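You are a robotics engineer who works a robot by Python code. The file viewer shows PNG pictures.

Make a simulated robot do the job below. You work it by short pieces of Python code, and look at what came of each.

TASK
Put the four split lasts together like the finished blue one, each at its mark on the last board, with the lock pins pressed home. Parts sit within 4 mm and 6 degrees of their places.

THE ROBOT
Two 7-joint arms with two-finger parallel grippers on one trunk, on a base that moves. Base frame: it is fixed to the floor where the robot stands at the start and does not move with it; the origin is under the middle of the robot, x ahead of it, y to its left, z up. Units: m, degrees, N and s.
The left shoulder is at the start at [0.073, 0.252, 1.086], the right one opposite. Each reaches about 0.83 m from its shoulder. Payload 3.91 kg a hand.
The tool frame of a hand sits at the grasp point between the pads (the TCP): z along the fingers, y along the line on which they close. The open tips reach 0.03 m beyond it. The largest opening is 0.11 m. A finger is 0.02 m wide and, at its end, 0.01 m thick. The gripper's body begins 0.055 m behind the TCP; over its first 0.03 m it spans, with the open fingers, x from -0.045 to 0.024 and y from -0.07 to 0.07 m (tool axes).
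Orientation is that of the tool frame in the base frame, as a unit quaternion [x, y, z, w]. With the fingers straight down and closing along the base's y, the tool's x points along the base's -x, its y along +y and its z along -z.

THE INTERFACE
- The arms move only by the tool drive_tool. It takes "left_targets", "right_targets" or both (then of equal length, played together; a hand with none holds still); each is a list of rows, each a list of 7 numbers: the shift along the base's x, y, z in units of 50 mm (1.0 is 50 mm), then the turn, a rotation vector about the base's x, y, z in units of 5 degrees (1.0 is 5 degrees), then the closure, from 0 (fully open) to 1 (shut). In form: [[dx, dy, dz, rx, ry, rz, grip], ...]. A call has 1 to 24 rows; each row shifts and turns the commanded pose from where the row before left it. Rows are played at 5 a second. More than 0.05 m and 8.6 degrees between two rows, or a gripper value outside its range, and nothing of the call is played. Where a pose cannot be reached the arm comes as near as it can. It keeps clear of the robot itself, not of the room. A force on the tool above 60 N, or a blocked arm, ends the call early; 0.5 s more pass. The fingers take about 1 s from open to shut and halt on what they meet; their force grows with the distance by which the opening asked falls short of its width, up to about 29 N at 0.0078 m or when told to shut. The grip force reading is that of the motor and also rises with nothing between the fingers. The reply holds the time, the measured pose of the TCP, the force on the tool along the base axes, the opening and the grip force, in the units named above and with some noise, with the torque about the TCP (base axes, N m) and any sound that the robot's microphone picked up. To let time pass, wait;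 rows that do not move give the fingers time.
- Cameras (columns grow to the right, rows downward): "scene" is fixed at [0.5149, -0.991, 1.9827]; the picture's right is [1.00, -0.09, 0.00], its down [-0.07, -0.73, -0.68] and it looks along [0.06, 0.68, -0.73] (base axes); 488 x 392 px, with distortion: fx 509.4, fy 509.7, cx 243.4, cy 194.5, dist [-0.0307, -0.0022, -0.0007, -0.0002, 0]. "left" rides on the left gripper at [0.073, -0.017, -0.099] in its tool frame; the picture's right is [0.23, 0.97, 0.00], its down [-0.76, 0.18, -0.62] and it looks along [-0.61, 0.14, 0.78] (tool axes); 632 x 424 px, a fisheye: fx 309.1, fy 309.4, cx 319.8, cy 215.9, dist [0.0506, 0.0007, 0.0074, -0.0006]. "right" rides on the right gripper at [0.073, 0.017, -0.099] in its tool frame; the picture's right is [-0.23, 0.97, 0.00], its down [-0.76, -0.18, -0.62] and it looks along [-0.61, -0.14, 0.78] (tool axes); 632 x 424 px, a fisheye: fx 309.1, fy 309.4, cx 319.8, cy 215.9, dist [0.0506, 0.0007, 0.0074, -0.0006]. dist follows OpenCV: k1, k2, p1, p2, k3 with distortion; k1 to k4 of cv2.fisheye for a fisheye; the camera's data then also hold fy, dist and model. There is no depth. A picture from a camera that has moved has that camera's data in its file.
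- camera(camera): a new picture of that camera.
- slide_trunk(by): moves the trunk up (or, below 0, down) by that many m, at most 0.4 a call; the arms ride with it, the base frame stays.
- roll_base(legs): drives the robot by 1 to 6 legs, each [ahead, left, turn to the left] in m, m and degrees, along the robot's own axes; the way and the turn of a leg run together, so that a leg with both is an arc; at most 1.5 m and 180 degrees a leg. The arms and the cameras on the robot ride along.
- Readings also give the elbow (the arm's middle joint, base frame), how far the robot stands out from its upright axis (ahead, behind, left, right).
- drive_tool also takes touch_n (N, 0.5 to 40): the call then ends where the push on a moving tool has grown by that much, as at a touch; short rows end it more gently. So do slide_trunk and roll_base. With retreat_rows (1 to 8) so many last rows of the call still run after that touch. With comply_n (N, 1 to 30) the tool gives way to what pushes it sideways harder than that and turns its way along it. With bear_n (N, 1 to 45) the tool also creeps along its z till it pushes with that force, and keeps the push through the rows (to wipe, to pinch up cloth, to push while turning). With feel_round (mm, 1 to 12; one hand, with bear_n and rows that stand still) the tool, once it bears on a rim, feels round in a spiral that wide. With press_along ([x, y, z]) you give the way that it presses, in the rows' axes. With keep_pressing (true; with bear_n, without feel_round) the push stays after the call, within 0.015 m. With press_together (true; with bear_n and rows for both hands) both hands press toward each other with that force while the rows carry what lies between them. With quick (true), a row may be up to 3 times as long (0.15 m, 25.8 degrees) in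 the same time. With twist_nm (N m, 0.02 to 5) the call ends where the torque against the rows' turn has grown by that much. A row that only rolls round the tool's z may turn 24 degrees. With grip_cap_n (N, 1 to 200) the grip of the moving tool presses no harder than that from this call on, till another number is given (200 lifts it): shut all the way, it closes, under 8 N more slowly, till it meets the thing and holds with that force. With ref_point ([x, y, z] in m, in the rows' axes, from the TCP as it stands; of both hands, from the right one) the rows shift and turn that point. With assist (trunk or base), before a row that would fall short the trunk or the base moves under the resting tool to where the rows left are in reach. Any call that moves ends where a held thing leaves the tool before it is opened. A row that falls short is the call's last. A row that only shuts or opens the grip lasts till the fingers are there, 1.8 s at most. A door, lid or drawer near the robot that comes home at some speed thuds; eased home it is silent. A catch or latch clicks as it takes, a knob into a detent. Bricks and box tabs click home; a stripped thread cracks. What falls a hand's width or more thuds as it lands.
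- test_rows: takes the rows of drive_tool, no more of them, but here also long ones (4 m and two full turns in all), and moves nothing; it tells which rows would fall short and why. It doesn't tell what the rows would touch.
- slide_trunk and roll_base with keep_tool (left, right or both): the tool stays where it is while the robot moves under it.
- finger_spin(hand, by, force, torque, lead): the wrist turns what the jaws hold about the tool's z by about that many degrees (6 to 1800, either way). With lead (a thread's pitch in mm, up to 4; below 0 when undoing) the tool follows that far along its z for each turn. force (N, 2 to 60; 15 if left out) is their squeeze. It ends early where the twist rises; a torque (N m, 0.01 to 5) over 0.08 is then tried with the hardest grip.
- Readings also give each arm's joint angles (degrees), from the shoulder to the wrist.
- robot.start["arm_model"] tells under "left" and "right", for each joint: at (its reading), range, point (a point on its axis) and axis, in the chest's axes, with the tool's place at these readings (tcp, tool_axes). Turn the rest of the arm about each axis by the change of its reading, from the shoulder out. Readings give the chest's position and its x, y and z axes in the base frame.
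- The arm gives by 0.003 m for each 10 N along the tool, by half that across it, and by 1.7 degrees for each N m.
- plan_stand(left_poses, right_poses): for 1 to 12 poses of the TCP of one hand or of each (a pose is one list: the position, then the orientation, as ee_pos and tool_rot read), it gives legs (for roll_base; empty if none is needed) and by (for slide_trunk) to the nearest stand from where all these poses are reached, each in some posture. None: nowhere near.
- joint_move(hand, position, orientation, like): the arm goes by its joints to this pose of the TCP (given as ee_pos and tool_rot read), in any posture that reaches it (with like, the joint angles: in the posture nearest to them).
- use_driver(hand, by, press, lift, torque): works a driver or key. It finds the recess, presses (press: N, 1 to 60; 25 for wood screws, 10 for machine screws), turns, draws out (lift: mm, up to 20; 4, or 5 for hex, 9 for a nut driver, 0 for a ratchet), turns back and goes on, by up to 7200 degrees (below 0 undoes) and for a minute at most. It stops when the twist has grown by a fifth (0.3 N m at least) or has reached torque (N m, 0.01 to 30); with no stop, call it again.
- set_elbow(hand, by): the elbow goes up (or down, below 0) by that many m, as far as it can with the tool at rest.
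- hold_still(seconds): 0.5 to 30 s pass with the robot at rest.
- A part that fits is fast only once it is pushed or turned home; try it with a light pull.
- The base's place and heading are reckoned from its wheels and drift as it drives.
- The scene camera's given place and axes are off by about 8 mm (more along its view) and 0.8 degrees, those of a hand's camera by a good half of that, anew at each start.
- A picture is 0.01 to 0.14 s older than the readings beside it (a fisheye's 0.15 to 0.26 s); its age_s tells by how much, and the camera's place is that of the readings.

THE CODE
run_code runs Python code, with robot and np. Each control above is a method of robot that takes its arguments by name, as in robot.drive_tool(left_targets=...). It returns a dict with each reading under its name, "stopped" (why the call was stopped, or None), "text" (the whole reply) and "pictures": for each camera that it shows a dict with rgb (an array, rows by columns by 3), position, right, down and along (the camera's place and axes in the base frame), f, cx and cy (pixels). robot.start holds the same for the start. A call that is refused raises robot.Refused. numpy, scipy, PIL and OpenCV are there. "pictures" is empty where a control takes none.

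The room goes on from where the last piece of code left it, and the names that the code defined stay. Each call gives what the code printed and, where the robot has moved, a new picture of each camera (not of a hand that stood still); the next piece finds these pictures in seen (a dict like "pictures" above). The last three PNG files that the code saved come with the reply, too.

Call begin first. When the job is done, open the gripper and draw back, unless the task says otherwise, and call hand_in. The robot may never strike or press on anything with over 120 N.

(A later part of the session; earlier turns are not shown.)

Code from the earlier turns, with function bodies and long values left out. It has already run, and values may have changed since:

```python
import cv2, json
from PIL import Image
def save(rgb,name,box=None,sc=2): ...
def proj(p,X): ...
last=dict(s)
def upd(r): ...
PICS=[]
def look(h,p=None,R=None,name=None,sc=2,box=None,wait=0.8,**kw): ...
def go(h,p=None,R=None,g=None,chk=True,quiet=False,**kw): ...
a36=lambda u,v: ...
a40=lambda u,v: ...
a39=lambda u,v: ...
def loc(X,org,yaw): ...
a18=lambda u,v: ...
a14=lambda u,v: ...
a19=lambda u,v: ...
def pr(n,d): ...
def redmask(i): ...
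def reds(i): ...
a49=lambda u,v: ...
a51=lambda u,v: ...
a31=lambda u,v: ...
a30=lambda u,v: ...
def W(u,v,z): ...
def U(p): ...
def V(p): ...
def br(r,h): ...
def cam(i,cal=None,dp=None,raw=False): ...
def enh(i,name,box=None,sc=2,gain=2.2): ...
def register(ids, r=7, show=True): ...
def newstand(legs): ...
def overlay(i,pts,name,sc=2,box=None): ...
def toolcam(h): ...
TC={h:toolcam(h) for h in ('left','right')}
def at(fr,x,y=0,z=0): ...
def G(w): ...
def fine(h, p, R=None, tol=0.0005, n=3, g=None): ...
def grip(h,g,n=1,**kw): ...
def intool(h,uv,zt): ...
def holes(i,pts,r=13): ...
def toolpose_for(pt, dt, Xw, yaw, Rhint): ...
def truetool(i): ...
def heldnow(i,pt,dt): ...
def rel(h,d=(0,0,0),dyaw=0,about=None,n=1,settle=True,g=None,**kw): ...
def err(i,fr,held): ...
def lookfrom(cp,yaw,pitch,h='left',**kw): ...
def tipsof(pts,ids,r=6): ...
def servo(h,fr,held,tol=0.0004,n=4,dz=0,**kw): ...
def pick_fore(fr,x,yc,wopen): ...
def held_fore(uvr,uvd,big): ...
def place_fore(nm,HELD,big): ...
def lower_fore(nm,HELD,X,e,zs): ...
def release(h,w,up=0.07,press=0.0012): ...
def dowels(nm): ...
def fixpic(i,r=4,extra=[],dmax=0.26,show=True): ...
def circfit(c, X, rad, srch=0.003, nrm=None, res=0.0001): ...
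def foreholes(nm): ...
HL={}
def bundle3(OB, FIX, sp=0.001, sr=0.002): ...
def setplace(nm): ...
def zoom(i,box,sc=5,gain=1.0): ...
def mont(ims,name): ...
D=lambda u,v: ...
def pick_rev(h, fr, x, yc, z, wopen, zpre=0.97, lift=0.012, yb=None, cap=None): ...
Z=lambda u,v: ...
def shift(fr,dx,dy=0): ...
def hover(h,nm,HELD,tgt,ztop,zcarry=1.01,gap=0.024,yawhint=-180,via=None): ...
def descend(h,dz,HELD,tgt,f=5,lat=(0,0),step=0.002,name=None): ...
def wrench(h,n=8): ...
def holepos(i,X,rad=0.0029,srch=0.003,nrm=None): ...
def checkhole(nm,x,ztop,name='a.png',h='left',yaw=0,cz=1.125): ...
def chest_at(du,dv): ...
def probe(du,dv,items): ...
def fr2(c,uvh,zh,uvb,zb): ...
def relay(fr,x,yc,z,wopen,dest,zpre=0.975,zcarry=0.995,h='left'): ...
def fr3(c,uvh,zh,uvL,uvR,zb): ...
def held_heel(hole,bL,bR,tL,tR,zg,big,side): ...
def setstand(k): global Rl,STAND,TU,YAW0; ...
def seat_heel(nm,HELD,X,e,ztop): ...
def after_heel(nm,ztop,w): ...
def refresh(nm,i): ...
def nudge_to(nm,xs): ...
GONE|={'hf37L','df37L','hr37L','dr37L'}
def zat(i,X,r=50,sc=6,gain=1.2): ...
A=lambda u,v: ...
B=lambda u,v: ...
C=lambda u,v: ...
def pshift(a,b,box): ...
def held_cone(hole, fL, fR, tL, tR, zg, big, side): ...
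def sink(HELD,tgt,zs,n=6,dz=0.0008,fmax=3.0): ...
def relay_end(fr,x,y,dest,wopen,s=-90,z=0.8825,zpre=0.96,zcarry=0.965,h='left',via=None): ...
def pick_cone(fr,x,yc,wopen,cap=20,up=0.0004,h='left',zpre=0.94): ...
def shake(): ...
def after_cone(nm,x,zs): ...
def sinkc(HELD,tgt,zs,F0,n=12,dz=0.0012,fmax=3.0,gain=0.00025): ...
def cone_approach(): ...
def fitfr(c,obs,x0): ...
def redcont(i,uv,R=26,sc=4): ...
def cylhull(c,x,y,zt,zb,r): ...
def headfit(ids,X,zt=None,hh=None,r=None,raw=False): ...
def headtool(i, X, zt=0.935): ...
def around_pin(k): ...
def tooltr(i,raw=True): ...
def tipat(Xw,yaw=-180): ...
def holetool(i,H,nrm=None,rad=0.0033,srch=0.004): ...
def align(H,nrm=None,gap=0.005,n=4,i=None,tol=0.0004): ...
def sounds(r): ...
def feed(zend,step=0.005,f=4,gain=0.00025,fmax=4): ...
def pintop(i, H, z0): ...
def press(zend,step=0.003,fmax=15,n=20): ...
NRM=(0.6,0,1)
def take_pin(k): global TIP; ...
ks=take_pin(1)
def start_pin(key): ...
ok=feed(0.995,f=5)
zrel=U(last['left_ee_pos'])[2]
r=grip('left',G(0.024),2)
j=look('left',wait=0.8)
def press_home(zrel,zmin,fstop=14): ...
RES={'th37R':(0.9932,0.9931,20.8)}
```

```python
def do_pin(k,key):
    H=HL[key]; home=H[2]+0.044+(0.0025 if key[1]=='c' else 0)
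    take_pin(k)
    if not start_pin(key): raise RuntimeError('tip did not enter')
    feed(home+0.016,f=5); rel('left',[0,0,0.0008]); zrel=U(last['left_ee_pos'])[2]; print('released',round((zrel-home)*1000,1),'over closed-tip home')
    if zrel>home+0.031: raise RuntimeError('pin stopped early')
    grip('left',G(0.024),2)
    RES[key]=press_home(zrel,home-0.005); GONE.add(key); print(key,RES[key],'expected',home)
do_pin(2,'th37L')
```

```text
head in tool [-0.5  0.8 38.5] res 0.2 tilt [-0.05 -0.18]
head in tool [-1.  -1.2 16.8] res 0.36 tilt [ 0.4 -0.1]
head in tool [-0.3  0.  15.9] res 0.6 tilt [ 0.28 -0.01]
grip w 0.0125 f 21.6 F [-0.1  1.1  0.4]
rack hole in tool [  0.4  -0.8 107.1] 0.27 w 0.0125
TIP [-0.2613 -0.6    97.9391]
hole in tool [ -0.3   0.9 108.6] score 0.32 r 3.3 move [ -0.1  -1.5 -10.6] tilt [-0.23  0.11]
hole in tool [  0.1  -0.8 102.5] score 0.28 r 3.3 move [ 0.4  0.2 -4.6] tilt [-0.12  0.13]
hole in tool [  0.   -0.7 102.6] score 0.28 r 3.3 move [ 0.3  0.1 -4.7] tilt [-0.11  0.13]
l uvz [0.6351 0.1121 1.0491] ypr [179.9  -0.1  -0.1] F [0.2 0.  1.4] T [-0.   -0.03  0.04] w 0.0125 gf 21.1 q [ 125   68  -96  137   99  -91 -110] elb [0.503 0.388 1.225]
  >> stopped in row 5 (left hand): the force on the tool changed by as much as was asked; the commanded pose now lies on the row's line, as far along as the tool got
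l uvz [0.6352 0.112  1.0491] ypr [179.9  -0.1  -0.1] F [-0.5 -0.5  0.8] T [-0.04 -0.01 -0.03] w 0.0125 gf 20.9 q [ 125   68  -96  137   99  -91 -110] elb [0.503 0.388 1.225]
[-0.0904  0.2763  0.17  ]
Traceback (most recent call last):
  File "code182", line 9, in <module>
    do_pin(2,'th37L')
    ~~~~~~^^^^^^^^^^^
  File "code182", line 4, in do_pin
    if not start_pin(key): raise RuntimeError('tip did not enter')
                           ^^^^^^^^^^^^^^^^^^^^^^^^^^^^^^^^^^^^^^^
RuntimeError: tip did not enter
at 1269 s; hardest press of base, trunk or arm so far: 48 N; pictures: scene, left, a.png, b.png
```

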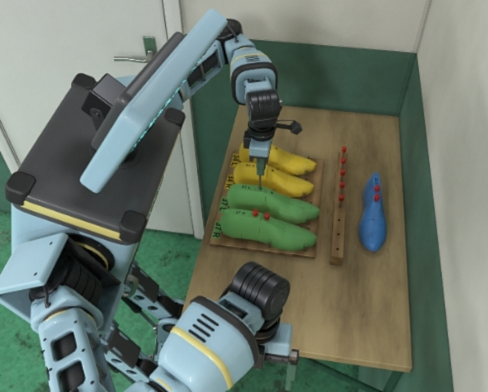

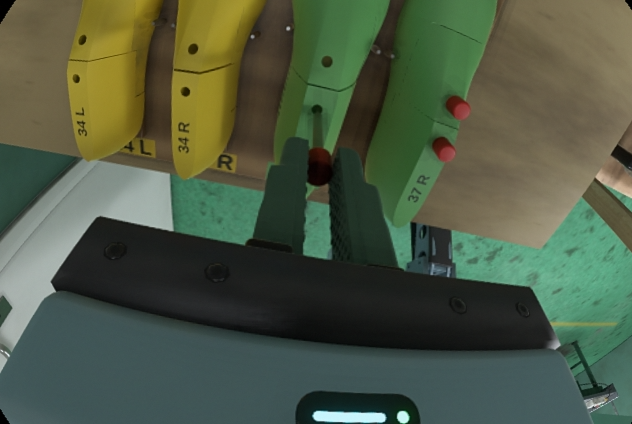

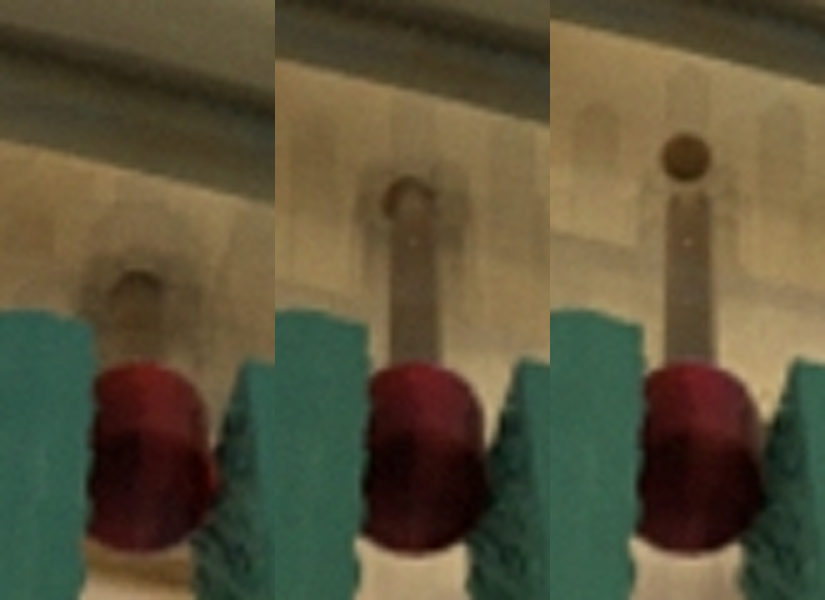

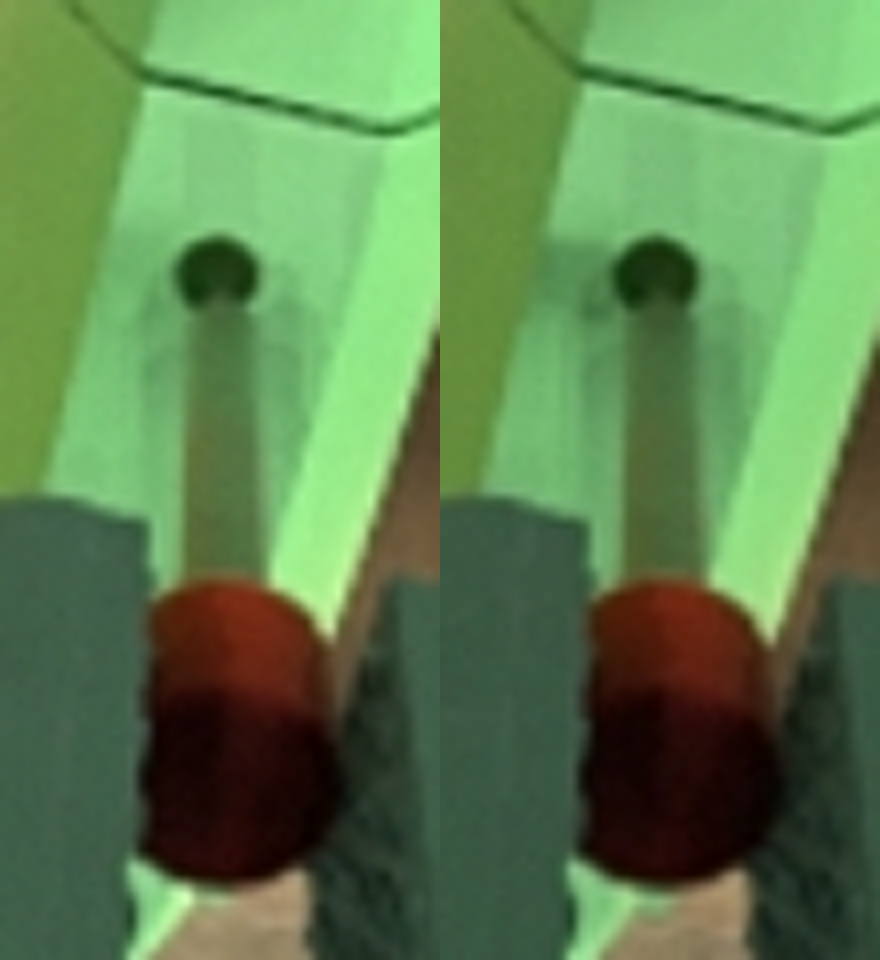

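```python
def retry(du,dv=0):
    rel('left',[0,0,0.002]); rel('left',[du,dv,0],n=2); i=look('left',wait=0.5)
    r=rel('left',[0,0,-0.011],n=9,touch_n=2); j=look('left',wait=0.5); br(last,'left'); print(V(last['left_mean force']))
    mont([zoom(k,(290,75,345,195),8,1.6) for k in (i,j)],'b.png'); return not r['stopped']
def finish_pin(key):
    H=HL[key]; home=H[2]+0.044+(0.0025 if key[1]=='c' else 0)
    feed(home+0.016,f=5); rel('left',[0,0,0.0008]); zrel=U(last['left_ee_pos'])[2]; print('released',round((zrel-home)*1000,1),'over closed-tip home')
    if zrel>home+0.031: raise RuntimeError('pin stopped early')
    grip('left',G(0.024),2)
    RES[key]=press_home(zrel,home-0.005); GONE.add(key); print(key,RES[key],'expected',home)
if retry(0.0016,0.0002): finish_pin('th37L')
```

```text
l uvz [0.6388 0.1153 1.0405] ypr [179.9  -0.1  -0.1] F [-0.6  0.   0.1] T [ 0.01 -0.02 -0.01] w 0.0125 gf 20.7 q [ 124   68  -96  137   98  -90 -111] elb [0.503 0.392 1.224]
[ 0.2812  0.071  -0.59  ]
z 1.0355 F [ 0.  -0.1 -0.5] T [0.02 0.   0.05] 
z 1.0299 F [ 0.3  0.2 -0.6] T [ 0.   -0.01 -0.01] 
z 1.0248 F [ 0.3  0.  -0.2] T [-0.03  0.01 -0.03] 
z 1.0216 F [-0.4  0.3  2.1] T [0.02 0.05 0.  ] 
z 1.0175 F [0.4 0.1 2.4] T [0.01 0.04 0.  ] 
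l uvz [0.6377 0.1144 1.0137] ypr [179.9  -0.1  -0.1] F [-0.8 -0.7 -0.5] T [ 0.01 -0.02 -0.05] w 0.0125 gf 21.4 q [ 120   68  -98  137   93  -88 -111] elb [0.503 0.393 1.215]
  >> stopped in row 3 (left hand): the force on the tool changed by as much as was asked; the commanded pose now lies on the row's line, as far along as the tool got
z 1.0137 F [-0.  -0.4 -0.8] T [ 0.01 -0.04  0.01] stop
released 20.2 over closed-tip home
grip w 0.0237 f 0.1 F [-0.6 -0.1 -0.4]
grip w 0.0 f 22.2 F [-0.1 -0.3  0.6]
l uvz [0.637  0.1141 1.0246] ypr [179.9  -0.1  -0.1] F [-0.  -0.3 -0.4] T [0.04 0.01 0.  ] w 0.0 gf 23.0 q [ 121   68  -97  137   95  -89 -111] elb [0.503 0.394 1.213]
  >> stopped in row 8 (left hand): the force on the tool changed by as much as was asked; the commanded pose now lies on the row's line, as far along as the tool got
touch at 1.0245961788726323
z 1.0229 F [-0.   0.4  8.7] 
z 1.0178 F [-0.6  0.5  7.7] 
z 1.0143 F [-0.6  1.2  7.9] 
z 1.0115 F [-1.2  0.6  7.8] 
z 1.0084 F [-0.8 -0.2  7.7] 
z 1.0026 F [-1.   0.9  8.1] 
z 1.0007 F [-0.8  0.5  7.6] 
z 0.999 F [-0.9  0.8  8. ] 
z 0.9961 F [-0.9  0.4  8. ] 
z 0.9964 F [-1.2  0.4  7.6] 
z 0.9933 F [-0.6  0.4  7.7] ['heard: snap']
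z 0.9931 F [-0.7 -0.3 12.6] 
z 0.9931 F [-2.5  1.2 18.2] 
grip w 0.0282 f 0.2 F [0.8 0.7 0.3]
th37L (np.float64(0.9932961788726324), np.float64(0.9930961788726325), np.float64(18.16)) expected 0.9935
at 1306 s; hardest press of base, trunk or arm so far: 48 N; pictures: scene, left, b.png, a.png
```

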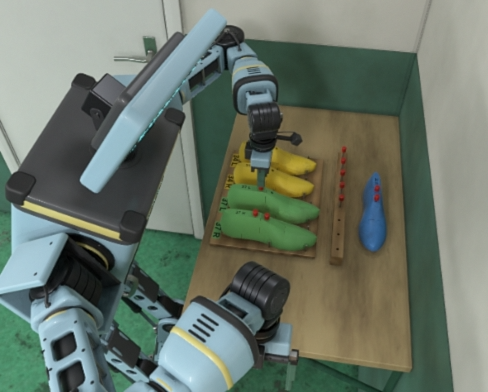

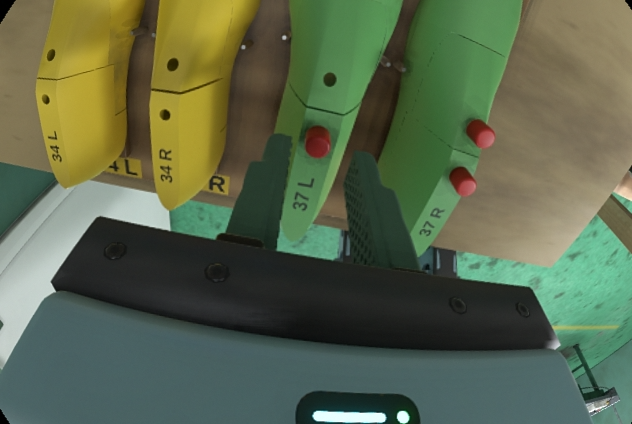

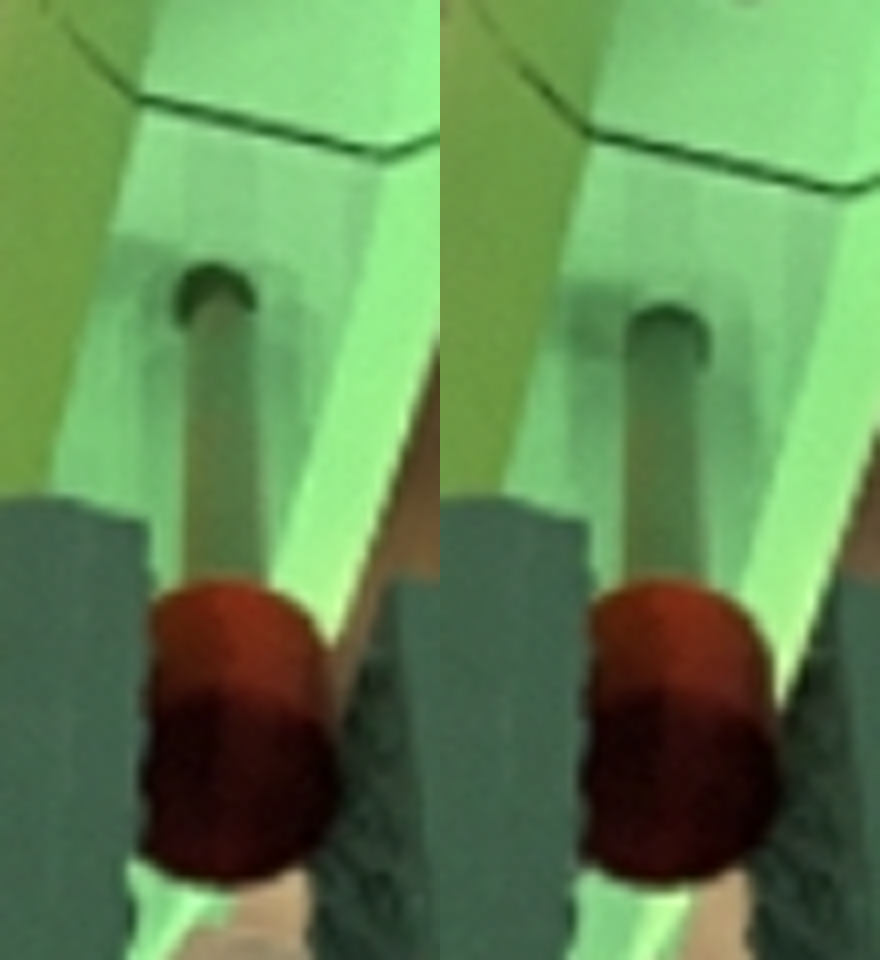

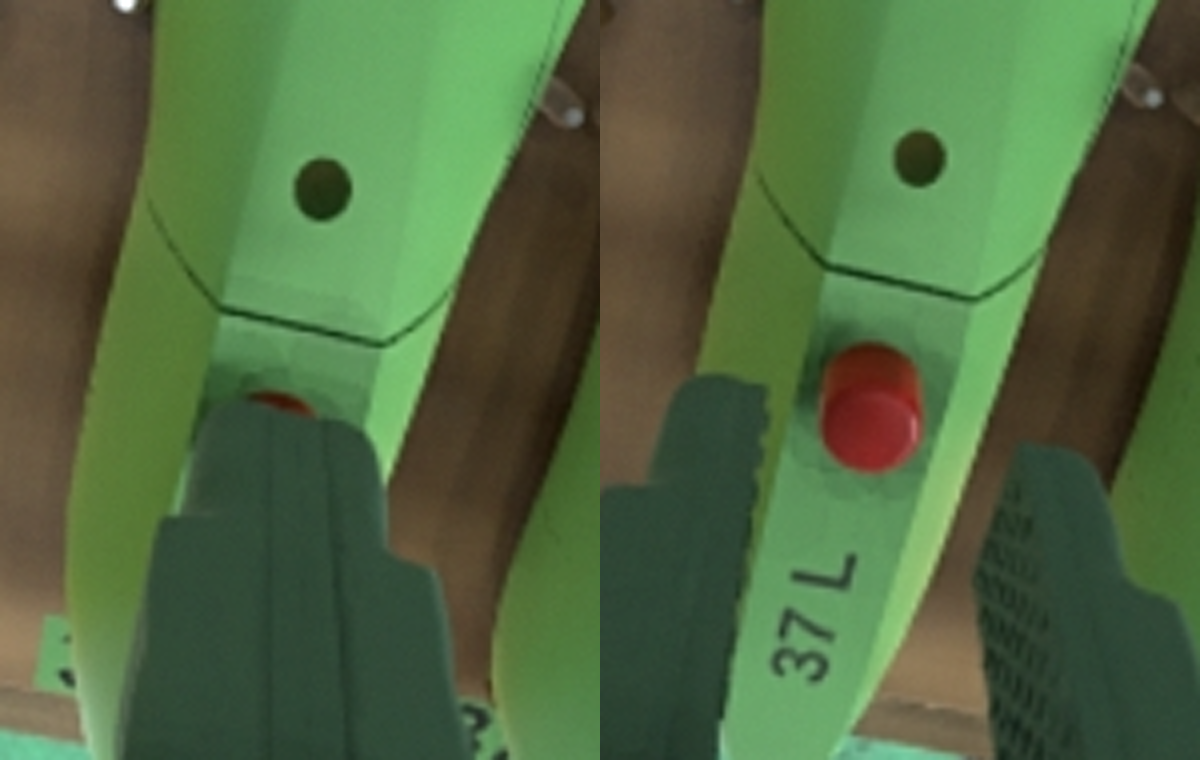

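```python
def tipshow(ks):
    j=ks[-1]; im=zoom(j,(302,95,334,127),16,2.2); im0=zoom(ks[1],(302,95,334,127),16,2.2)
    for x in (-0.002,0,0.002):   # far edge of the tip's flat for a tip at this x
        uv=proj(TC['left'],np.array([x+0.0013,-0.0006,0.1]))[0]; y=int((uv[1]-95+.5)*16)
        for m in (im,im0): cv2.line(m,(0,y),(120,y),(255,0,255),1); cv2.putText(m,str(int(x*1000)),(125,y+5),0,0.6,(255,0,255),1)
    mont([im0,im],'a.png')
tipshow(ks); Image.open('a.png').save('b.png')   # pin 2 for reference (entered with x=-0.5)
ks=take_pin(3); tipshow(ks)
```

```text
head in tool [-0.1  0.4 40.4] res 0.19 tilt [ 0.21 -0.15]
head in tool [-1.5  0.8 19.4] res 0.35 tilt [ 0.31 -0.18]
head in tool [-0.7  0.8 20.1] res 0.3 tilt [ 0.21 -0.22]
head in tool [-0.6  0.7 20. ] res 0.25 tilt [ 0.2  -0.22]
grip w 0.0127 f 20.7 F [-0.1 -0.7 -0.1]
rack hole in tool [  0.3   0.1 108.5] 0.23 w 0.0127
TIP [ -0.6418  -0.6    102.006 ]
at 1321 s; hardest press of base, trunk or arm so far: 48 N; pictures: scene, left, b.png, a.png
```

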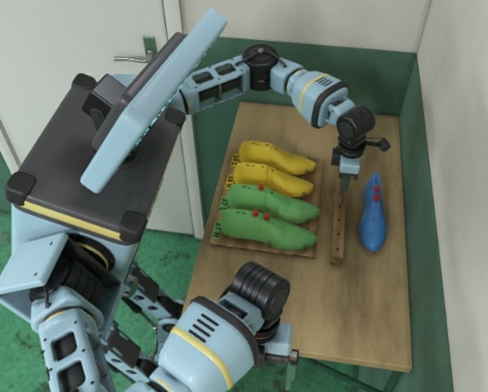

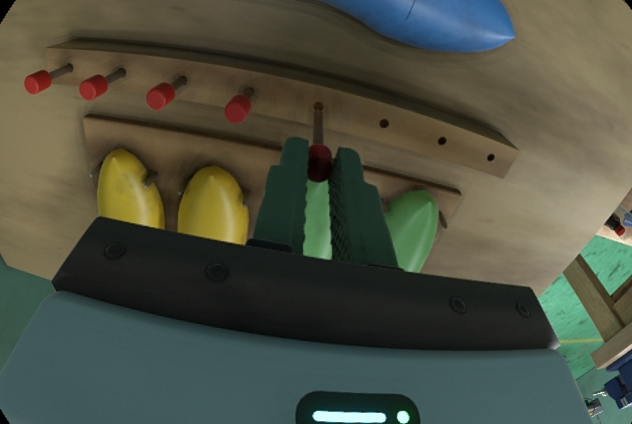

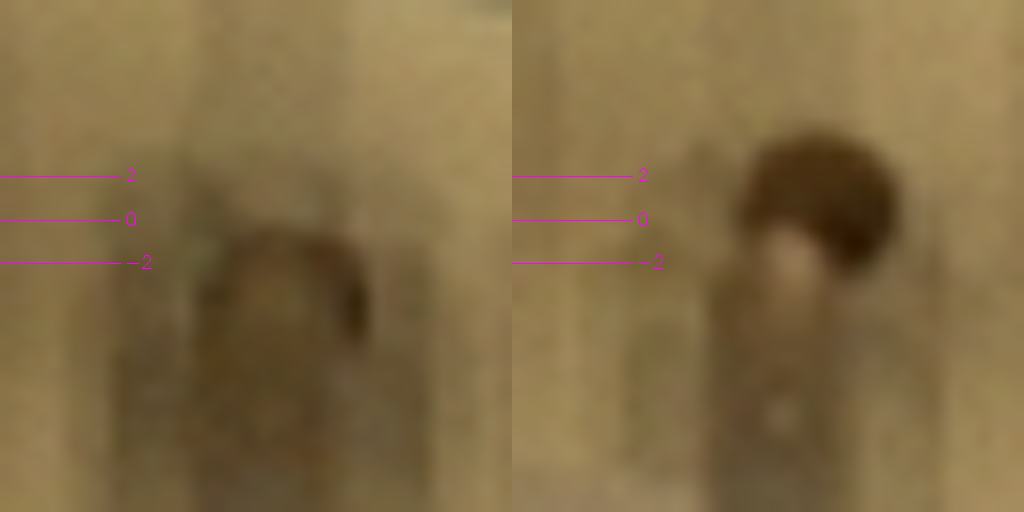

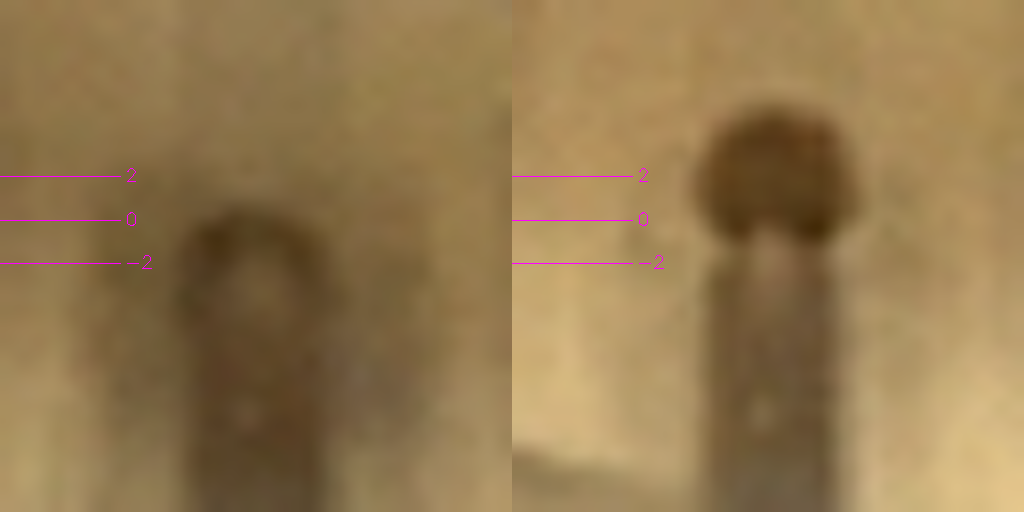

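```python
TIP=np.array([-0.0005,-0.0007,0.1005])
if start_pin('tc37L'):
    finish_pin('tc37L'); Image.open('a.png').save('c.png')
    ks=take_pin(4); tipshow(ks)
```

```text
hole in tool [ -2.7   0.9 110. ] score 0.22 r 3.5 move [-2.1 -1.6 -9.5] tilt [ 0.12 -0.2 ]
hole in tool [ -1.6  -0.4 108.6] score 0.26 r 3.5 move [-1.1 -0.4 -8.1] tilt [ 0.15 -0.16]
hole in tool [ -1.3  -0.5 107. ] score 0.25 r 3.3 move [-0.8 -0.2 -6.5] tilt [ 0.09 -0.07]
hole in tool [ -0.5   0.5 108.1] score 0.25 r 3.3 move [-0.  -1.3 -7.6] tilt [ 0.17 -0.24]
hole in tool [  1.5  -0.9 104.5] score 0.28 r 3.3 move [ 2.   0.2 -4. ] tilt [ 0.17 -0.15]
l uvz [0.6673 0.1134 1.0292] ypr [-180.     0.1    0.1] F [0.1 0.  0.3] T [ 0.04  0.02 -0.05] w 0.0127 gf 21.0 q [ 123   65  -97  132   96  -89 -114] elb [0.515 0.386 1.218]
[-0.0026  0.0509 -0.09  ]
z 1.0237 F [-0.  0. -0.] T [0.04 0.01 0.  ] 
z 1.0208 F [ 0.5  0.1 -0.1] T [ 0.03 -0.03  0.01] 
z 1.0152 F [-0.7 -0.   3.3] T [0.03 0.09 0.  ] 
z 1.0104 F [0.3 0.3 2.4] T [ 0.04 -0.01  0.  ] 
l uvz [0.6676 0.1137 1.0076] ypr [-180.    -0.3    0. ] F [0.9 0.6 0.2] T [ 0.02 -0.   -0.01] w 0.0127 gf 21.0 q [ 120   65  -98  132   93  -87 -113] elb [0.521 0.385 1.213]
  >> stopped in row 3 (left hand): the force on the tool changed by as much as was asked; the commanded pose now lies on the row's line, as far along as the tool got
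z 1.0076 F [0.2 0.5 0.1] T [ 0.01 -0.01  0.05] stop
released 23.9 over closed-tip home
grip w 0.0236 f 0.0 F [ 0.2  0.4 -0.2]
grip w 0.0 f 19.6 F [ 0.4 -0.1  0.8]
l uvz [0.6668 0.1137 1.0159] ypr [179.9  -0.5  -0.2] F [ 0.2 -0.8  0.2] T [0.01 0.01 0.  ] w 0.0 gf 19.4 q [ 120   65  -97  131   94  -88 -114] elb [0.517 0.381 1.216]
  >> stopped in row 8 (left hand): the force on the tool changed by as much as was asked; the commanded pose now lies on the row's line, as far along as the tool got
touch at 1.0158961788726324
z 1.0155 F [-0.2  0.7 10.3] 
z 1.0111 F [ 0.3 -0.1  7.9] 
z 1.0052 F [0.3 0.9 7.6] 
z 1.0011 F [0.6 0.4 7.9] 
z 0.9999 F [-0.2  0.4  7.8] 
z 0.9958 F [1.  0.8 7.6] 
z 0.9915 F [-0.7  0.5  7.9] 
z 0.9887 F [0.8 0.2 7.6] 
z 0.9882 F [-0.2  0.6  7.8] 
z 0.9864 F [0.1 0.8 7.8] ['heard: snap']
z 0.9844 F [ 0.9  1.4 10.9] 
z 0.9842 F [ 0.5  2.2 16.5] 
grip w 0.0281 f 0.1 F [-0.2 -0.5 -0.6]
tc37L (np.float64(0.9863961788726324), np.float64(0.9841961788726324), np.float64(16.5)) expected 0.9838
head in tool [ 0.7 -0.4 38.9] res 0.21 tilt [0.04 0.08]
head in tool [-0.2 -0.2 20.6] res 0.56 tilt [-0.06  0.05]
grip w 0.0127 f 20.7 F [ 0.3 -0.3  0.3]
rack hole in tool [  0.8  -1.  108.1] 0.23 w 0.0127
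TIP [ -0.2268  -0.6    102.5588]
at 1378 s; hardest press of base, trunk or arm so far: 48 N; pictures: scene, left, b.png, c.png, a.png
```

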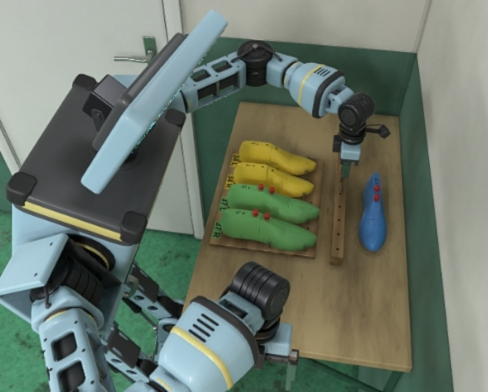

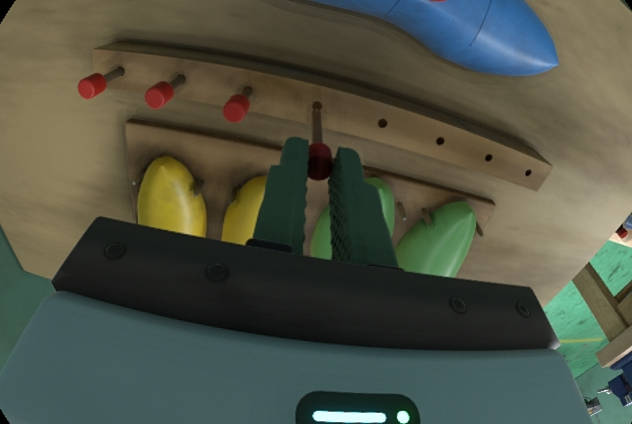

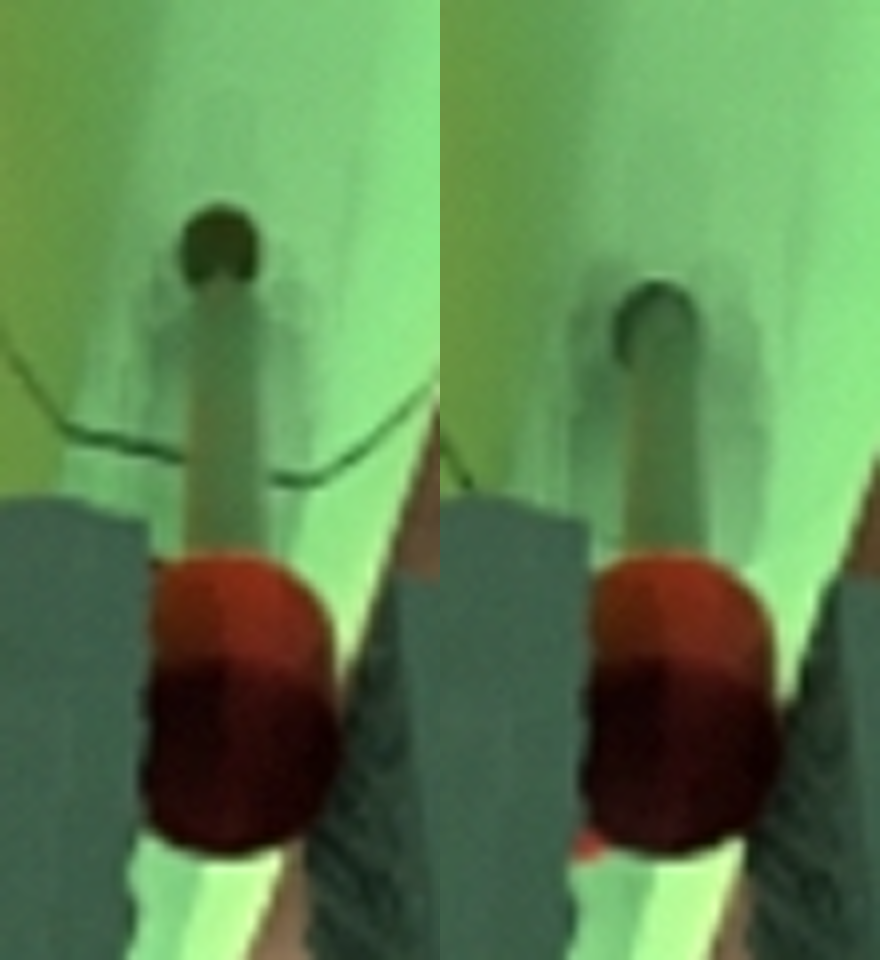

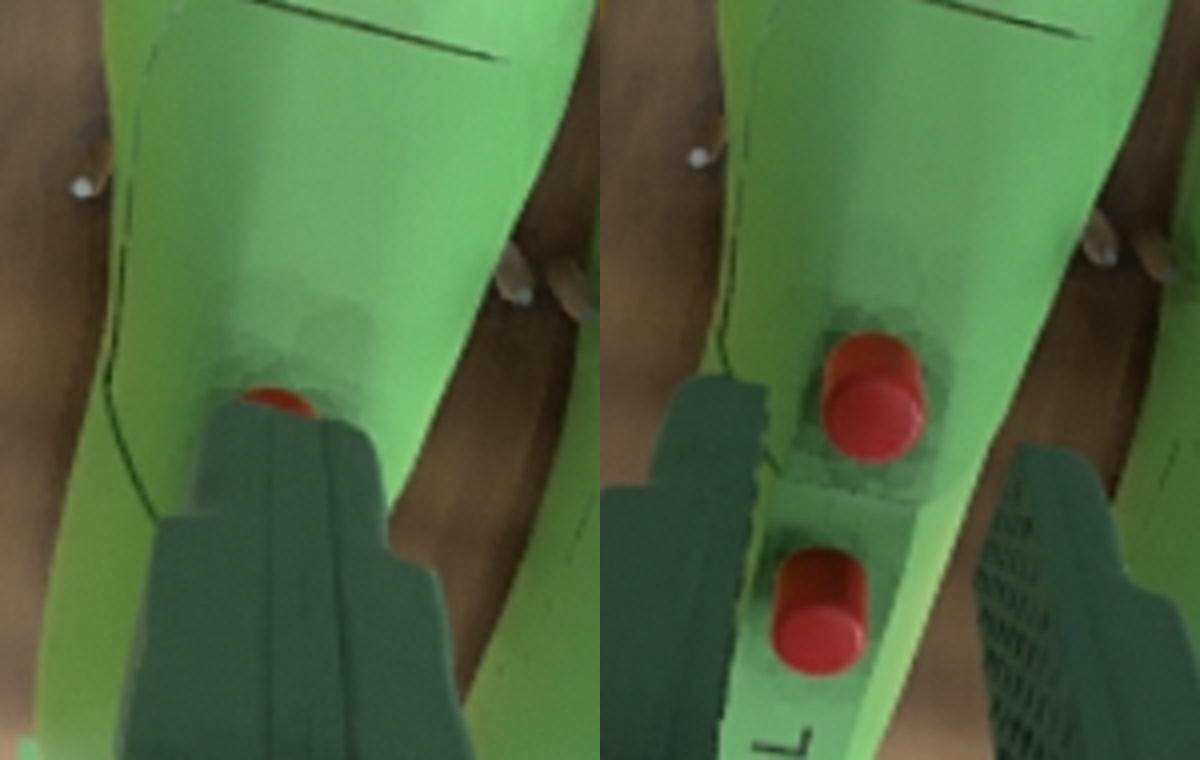

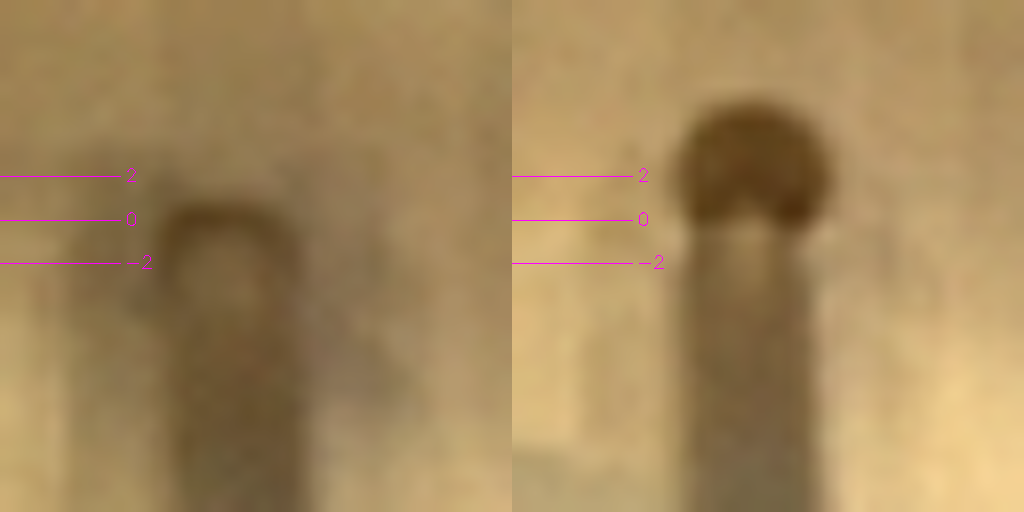

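```python
def align(H,nrm=None,gap=0.005,n=8,i=None,tol=0.00045):
    for k in range(n+1):
        if i is None or k: i=look('left',wait=0.5)
        d,Hh=holetool(i,H,nrm)
        if (np.linalg.norm(d[:2])<tol+0.00008*k and abs(d[2]+gap)<0.003) or k==n: break
        rel('left',[d[0]*.75,d[1]*.75,d[2]+gap if abs(d[2]+gap)>0.0025 else 0],n=2)
    return i,d
TIP=np.array([0.0003,-0.001,0.101])
if start_pin('th34R'):
    finish_pin('th34R'); Image.open('a.png').save('c.png')
    ks=take_pin(5); tipshow(ks)
```

```text
hole in tool [  0.6  -0.4 111.1] score 0.33 r 3.3 move [  0.4  -0.6 -10.1] tilt [ 0.21 -0.3 ]
hole in tool [ -0.4  -1.  106.6] score 0.26 r 3.3 move [-0.7 -0.  -5.6] tilt [ 0.1  -0.39]
hole in tool [ -0.5  -1.  106.6] score 0.26 r 3.3 move [-0.8 -0.1 -5.6] tilt [ 0.1  -0.39]
hole in tool [  0.8  -1.1 105.8] score 0.29 r 3.3 move [ 0.5  0.1 -4.8] tilt [ 0.21 -0.26]
l uvz [0.629  0.2082 1.035 ] ypr [179.8   0.1   0.2] F [ 0.6 -0.9  0.2] T [-0.01  0.01 -0.03] w 0.0127 gf 21.3 q [ 121   85  -93  135   95  -94 -130] elb [0.409 0.424 1.2  ]
[-0.0481 -0.1772 -0.09  ]
z 1.0307 F [ 0.1  0.2 -0.4] T [0.01 0.   0.02] 
z 1.026 F [-0.2  0.1 -0.2] T [0.04 0.03 0.01] 
z 1.0205 F [ 0.1  0.  -0.7] T [-0.01 -0.02  0.01] 
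z 1.016 F [0.1 0.2 3.2] T [ 0.01  0.02 -0.01] 
z 1.0119 F [-0.3  0.2  2.2] T [ 0.06 -0.    0.02] 
z 1.0076 F [0.2 0.1 7.2] T [-0.04  0.04  0.  ] 
released 22.0 over closed-tip home
grip w 0.0237 f 0.1 F [0.7 0.4 0.1]
grip w 0.0 f 22.8 F [ 0.1  0.2 -0.2]
l uvz [0.6293 0.2087 1.0167] ypr [179.8   0.1   0.2] F [ 0.1  0.4 -0.1] T [-0.03  0.   -0.01] w 0.0 gf 22.5 q [ 117   86  -94  135   92  -91 -130] elb [0.405 0.427 1.197]
  >> stopped in row 7 (left hand): the force on the tool changed by as much as was asked; the commanded pose now lies on the row's line, as far along as the tool got
touch at 1.0166961788726325
z 1.0149 F [0.5 0.7 9.9] 
z 1.0111 F [0.5 0.5 7.8] 
z 1.0075 F [0.6 1.1 8.2] 
z 1.0041 F [0.1 0.8 7.3] 
z 0.9991 F [0.4 0.6 8.2] 
z 0.9949 F [1.2 1.2 8.5] 
z 0.9938 F [0.9 0.8 7.8] 
z 0.991 F [0.5 1.  8. ] 
z 0.9894 F [1.1 0.8 8.1] 
z 0.9876 F [0.2 0.4 7.8] 
z 0.9856 F [ 1.2 -0.1  7.6] ['heard: snap']
z 0.9845 F [ 2.2  1.2 11.6] 
z 0.9845 F [ 1.   2.2 17.7] 
grip w 0.028 f 0.1 F [-0.8 -0.6  0.3]
th34R (np.float64(0.9855961788726324), np.float64(0.9844961788726324), np.float64(17.69)) expected 0.986
head in tool [ 0.9 -0.6 38.7] res 0.18 tilt [-0.07 -0.34]
head in tool [-0.6 -0.5 17.9] res 0.44 tilt [ 0.07 -0.19]
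head in tool [-0.2 -0.5 17.2] res 0.51 tilt [-0.03 -0.31]
head in tool [ 0.4  0.4 17. ] res 0.55 tilt [ 0.02 -0.21]
grip w 0.0127 f 21.0 F [ 0.6 -0.4 -0.1]
rack hole in tool [  0.6   1.2 106.6] 0.27 w 0.0127
TIP [ 0.3596 -0.6    99.0378]
at 1437 s; hardest press of base, trunk or arm so far: 48 N; pictures: scene, left, b.png, c.png, a.png
```

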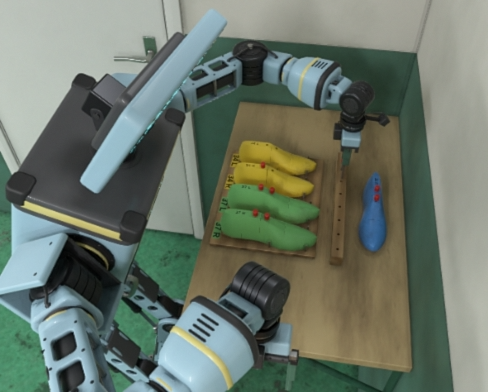

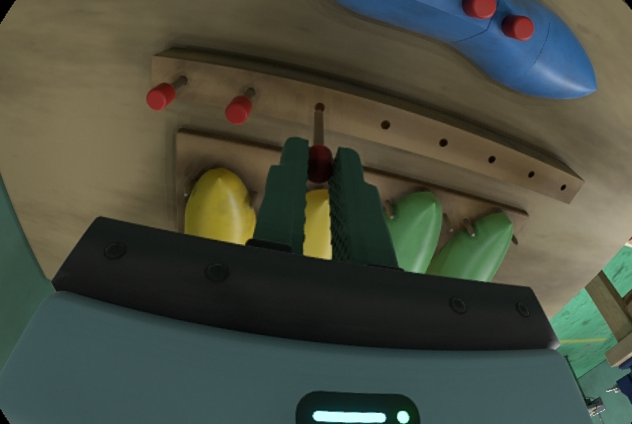

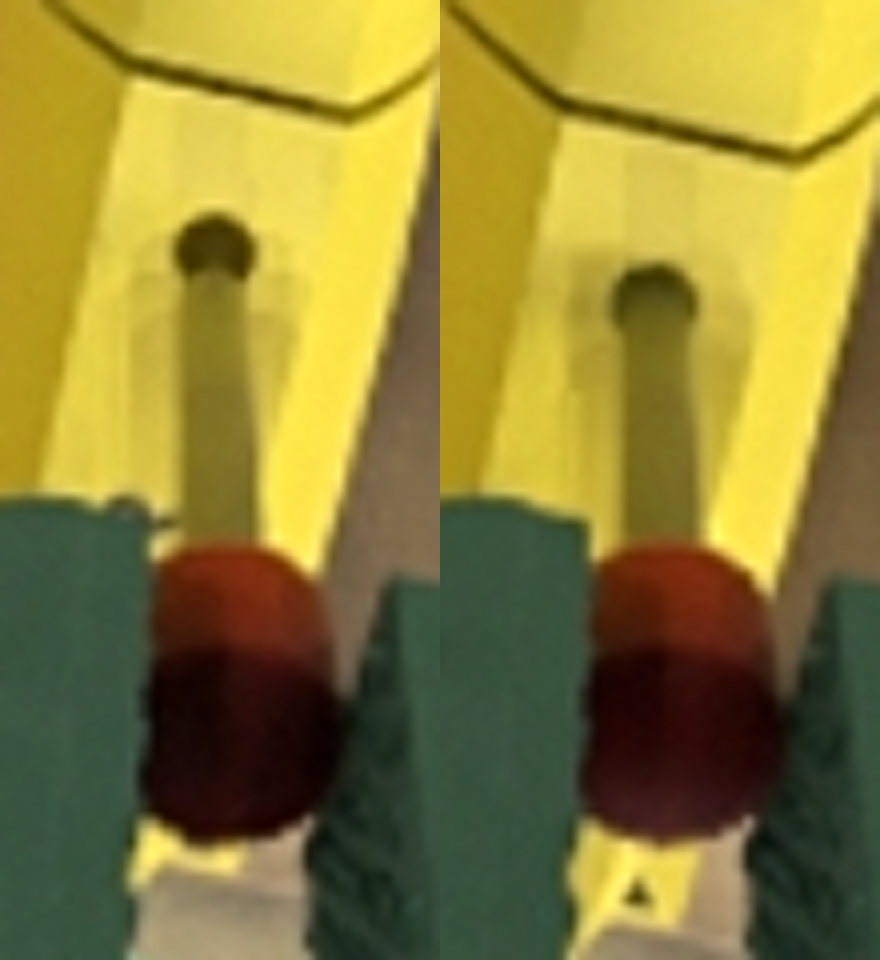

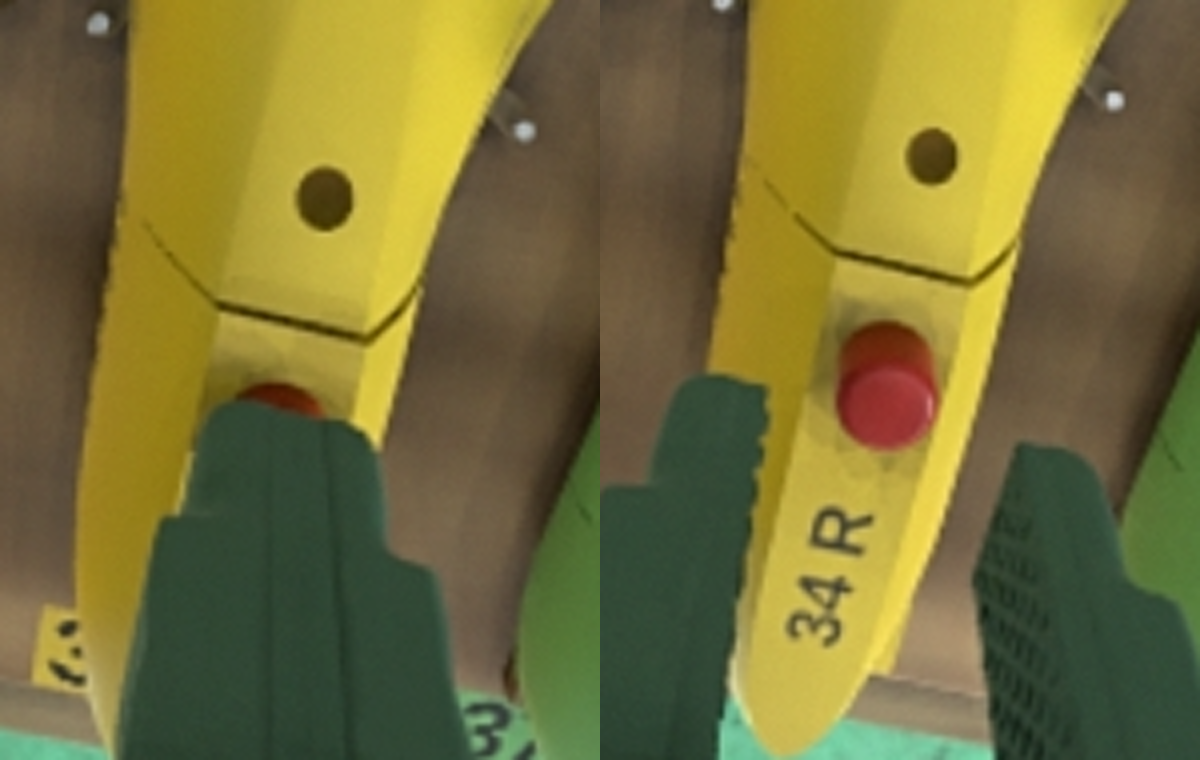

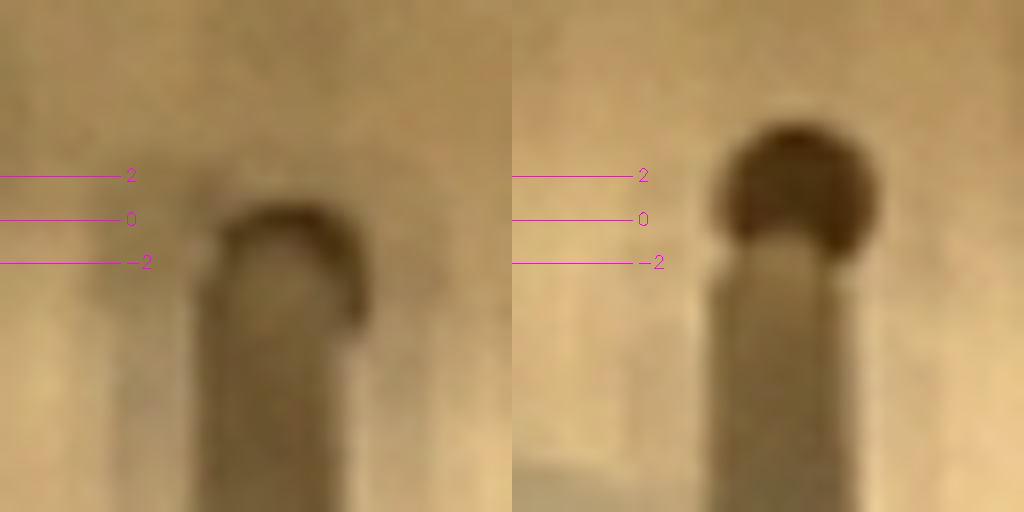

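```python
TIP=np.array([-0.0003,0.0001,0.0998])
if start_pin('tc34R'):
    finish_pin('tc34R'); Image.open('a.png').save('c.png')
    ks=take_pin(6); tipshow(ks)
```

```text
hole in tool [ -0.9   1.5 110.4] score 0.26 r 3.3 move [ -0.6  -1.4 -10.6] tilt [ 0.16 -0.09]
hole in tool [  0.1   0.2 105.3] score 0.26 r 3.3 move [ 0.4 -0.2 -5.5] tilt [ 0.25 -0.23]
l uvz [0.6575 0.2099 1.0215] ypr [179.9   0.2   0.1] F [-0.6  0.4  0.5] T [ 0.02 -0.01 -0.01] w 0.0127 gf 20.7 q [ 113   81  -89  129   93  -92 -132] elb [0.431 0.42  1.2  ]
[ 0.0632 -0.0459 -0.1   ]
z 1.0164 F [-0.   0.4 -0.3] T [-0.    0.01  0.04] 
z 1.0131 F [ 0.2 -0.2 -0.1] T [ 0.03  0.02 -0.01] 
z 1.0076 F [ 0.4 -0.2  1.1] T [0.   0.02 0.  ] 
z 1.0048 F [-0.4  0.2  2.5] T [-0.02  0.03 -0.04] 
z 1.0004 F [-0.2 -1.   5.1] T [-0.02  0.04 -0.01] 
released 23.2 over closed-tip home
grip w 0.0236 f 0.1 F [-0.1  0.6 -0.7]
grip w 0.0 f 20.0 F [0.5 0.6 0.6]
l uvz [0.6563 0.2086 1.0101] ypr [179.9   0.2   0.1] F [0.7 0.9 0.5] T [-0.02  0.01  0.  ] w 0.0 gf 20.0 q [ 110   81  -89  130   91  -91 -132] elb [0.43  0.421 1.196]
  >> stopped in row 6 (left hand): the force on the tool changed by as much as was asked; the commanded pose now lies on the row's line, as far along as the tool got
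touch at 1.0100961788726324
z 1.0105 F [0.  0.2 6.8] 
z 1.0067 F [0.4 0.5 7.5] 
z 1.0022 F [-0.1  0.6  7.8] 
z 0.9968 F [ 0.3 -0.3  7.8] 
z 0.9926 F [-0.   0.4  7.7] 
z 0.9898 F [ 0.1 -0.   8. ] 
z 0.985 F [0.6 0.3 7.8] 
z 0.9844 F [0.6 0.5 7.9] 
z 0.9812 F [0.2 0.2 7.8] 
z 0.9793 F [0.5 0.6 7.7] ['heard: snap']
z 0.9771 F [-0.   0.6  8.4] 
z 0.977 F [-0.5  0.7 12. ] 
z 0.9769 F [-0.7 -0.9 17. ] 
grip w 0.0281 f 0.1 F [-0.7 -1.1  0.1]
tc34R (np.float64(0.9792961788726324), np.float64(0.9768961788726325), np.float64(17.03)) expected 0.9772000000000001
head in tool [ 0.6  0.2 39.8] res 0.27 tilt [0.03 0.15]
head in tool [-0.9  1.  20.8] res 0.34 tilt [0.09 0.13]
head in tool [-0.8  1.1 21. ] res 0.31 tilt [0.1  0.13]
head in tool [ 2.1 -0.4 19.2] res 0.49 tilt [0.04 0.19]
grip w 0.0125 f 21.0 F [ 0.7  0.8 -0.6]
rack hole in tool [  1.3  -2.8 109.3] 0.32 w 0.0125
TIP [  2.147   -0.6    101.1983]
at 1494 s; hardest press of base, trunk or arm so far: 48 N; pictures: scene, left, b.png, c.png, a.png
```

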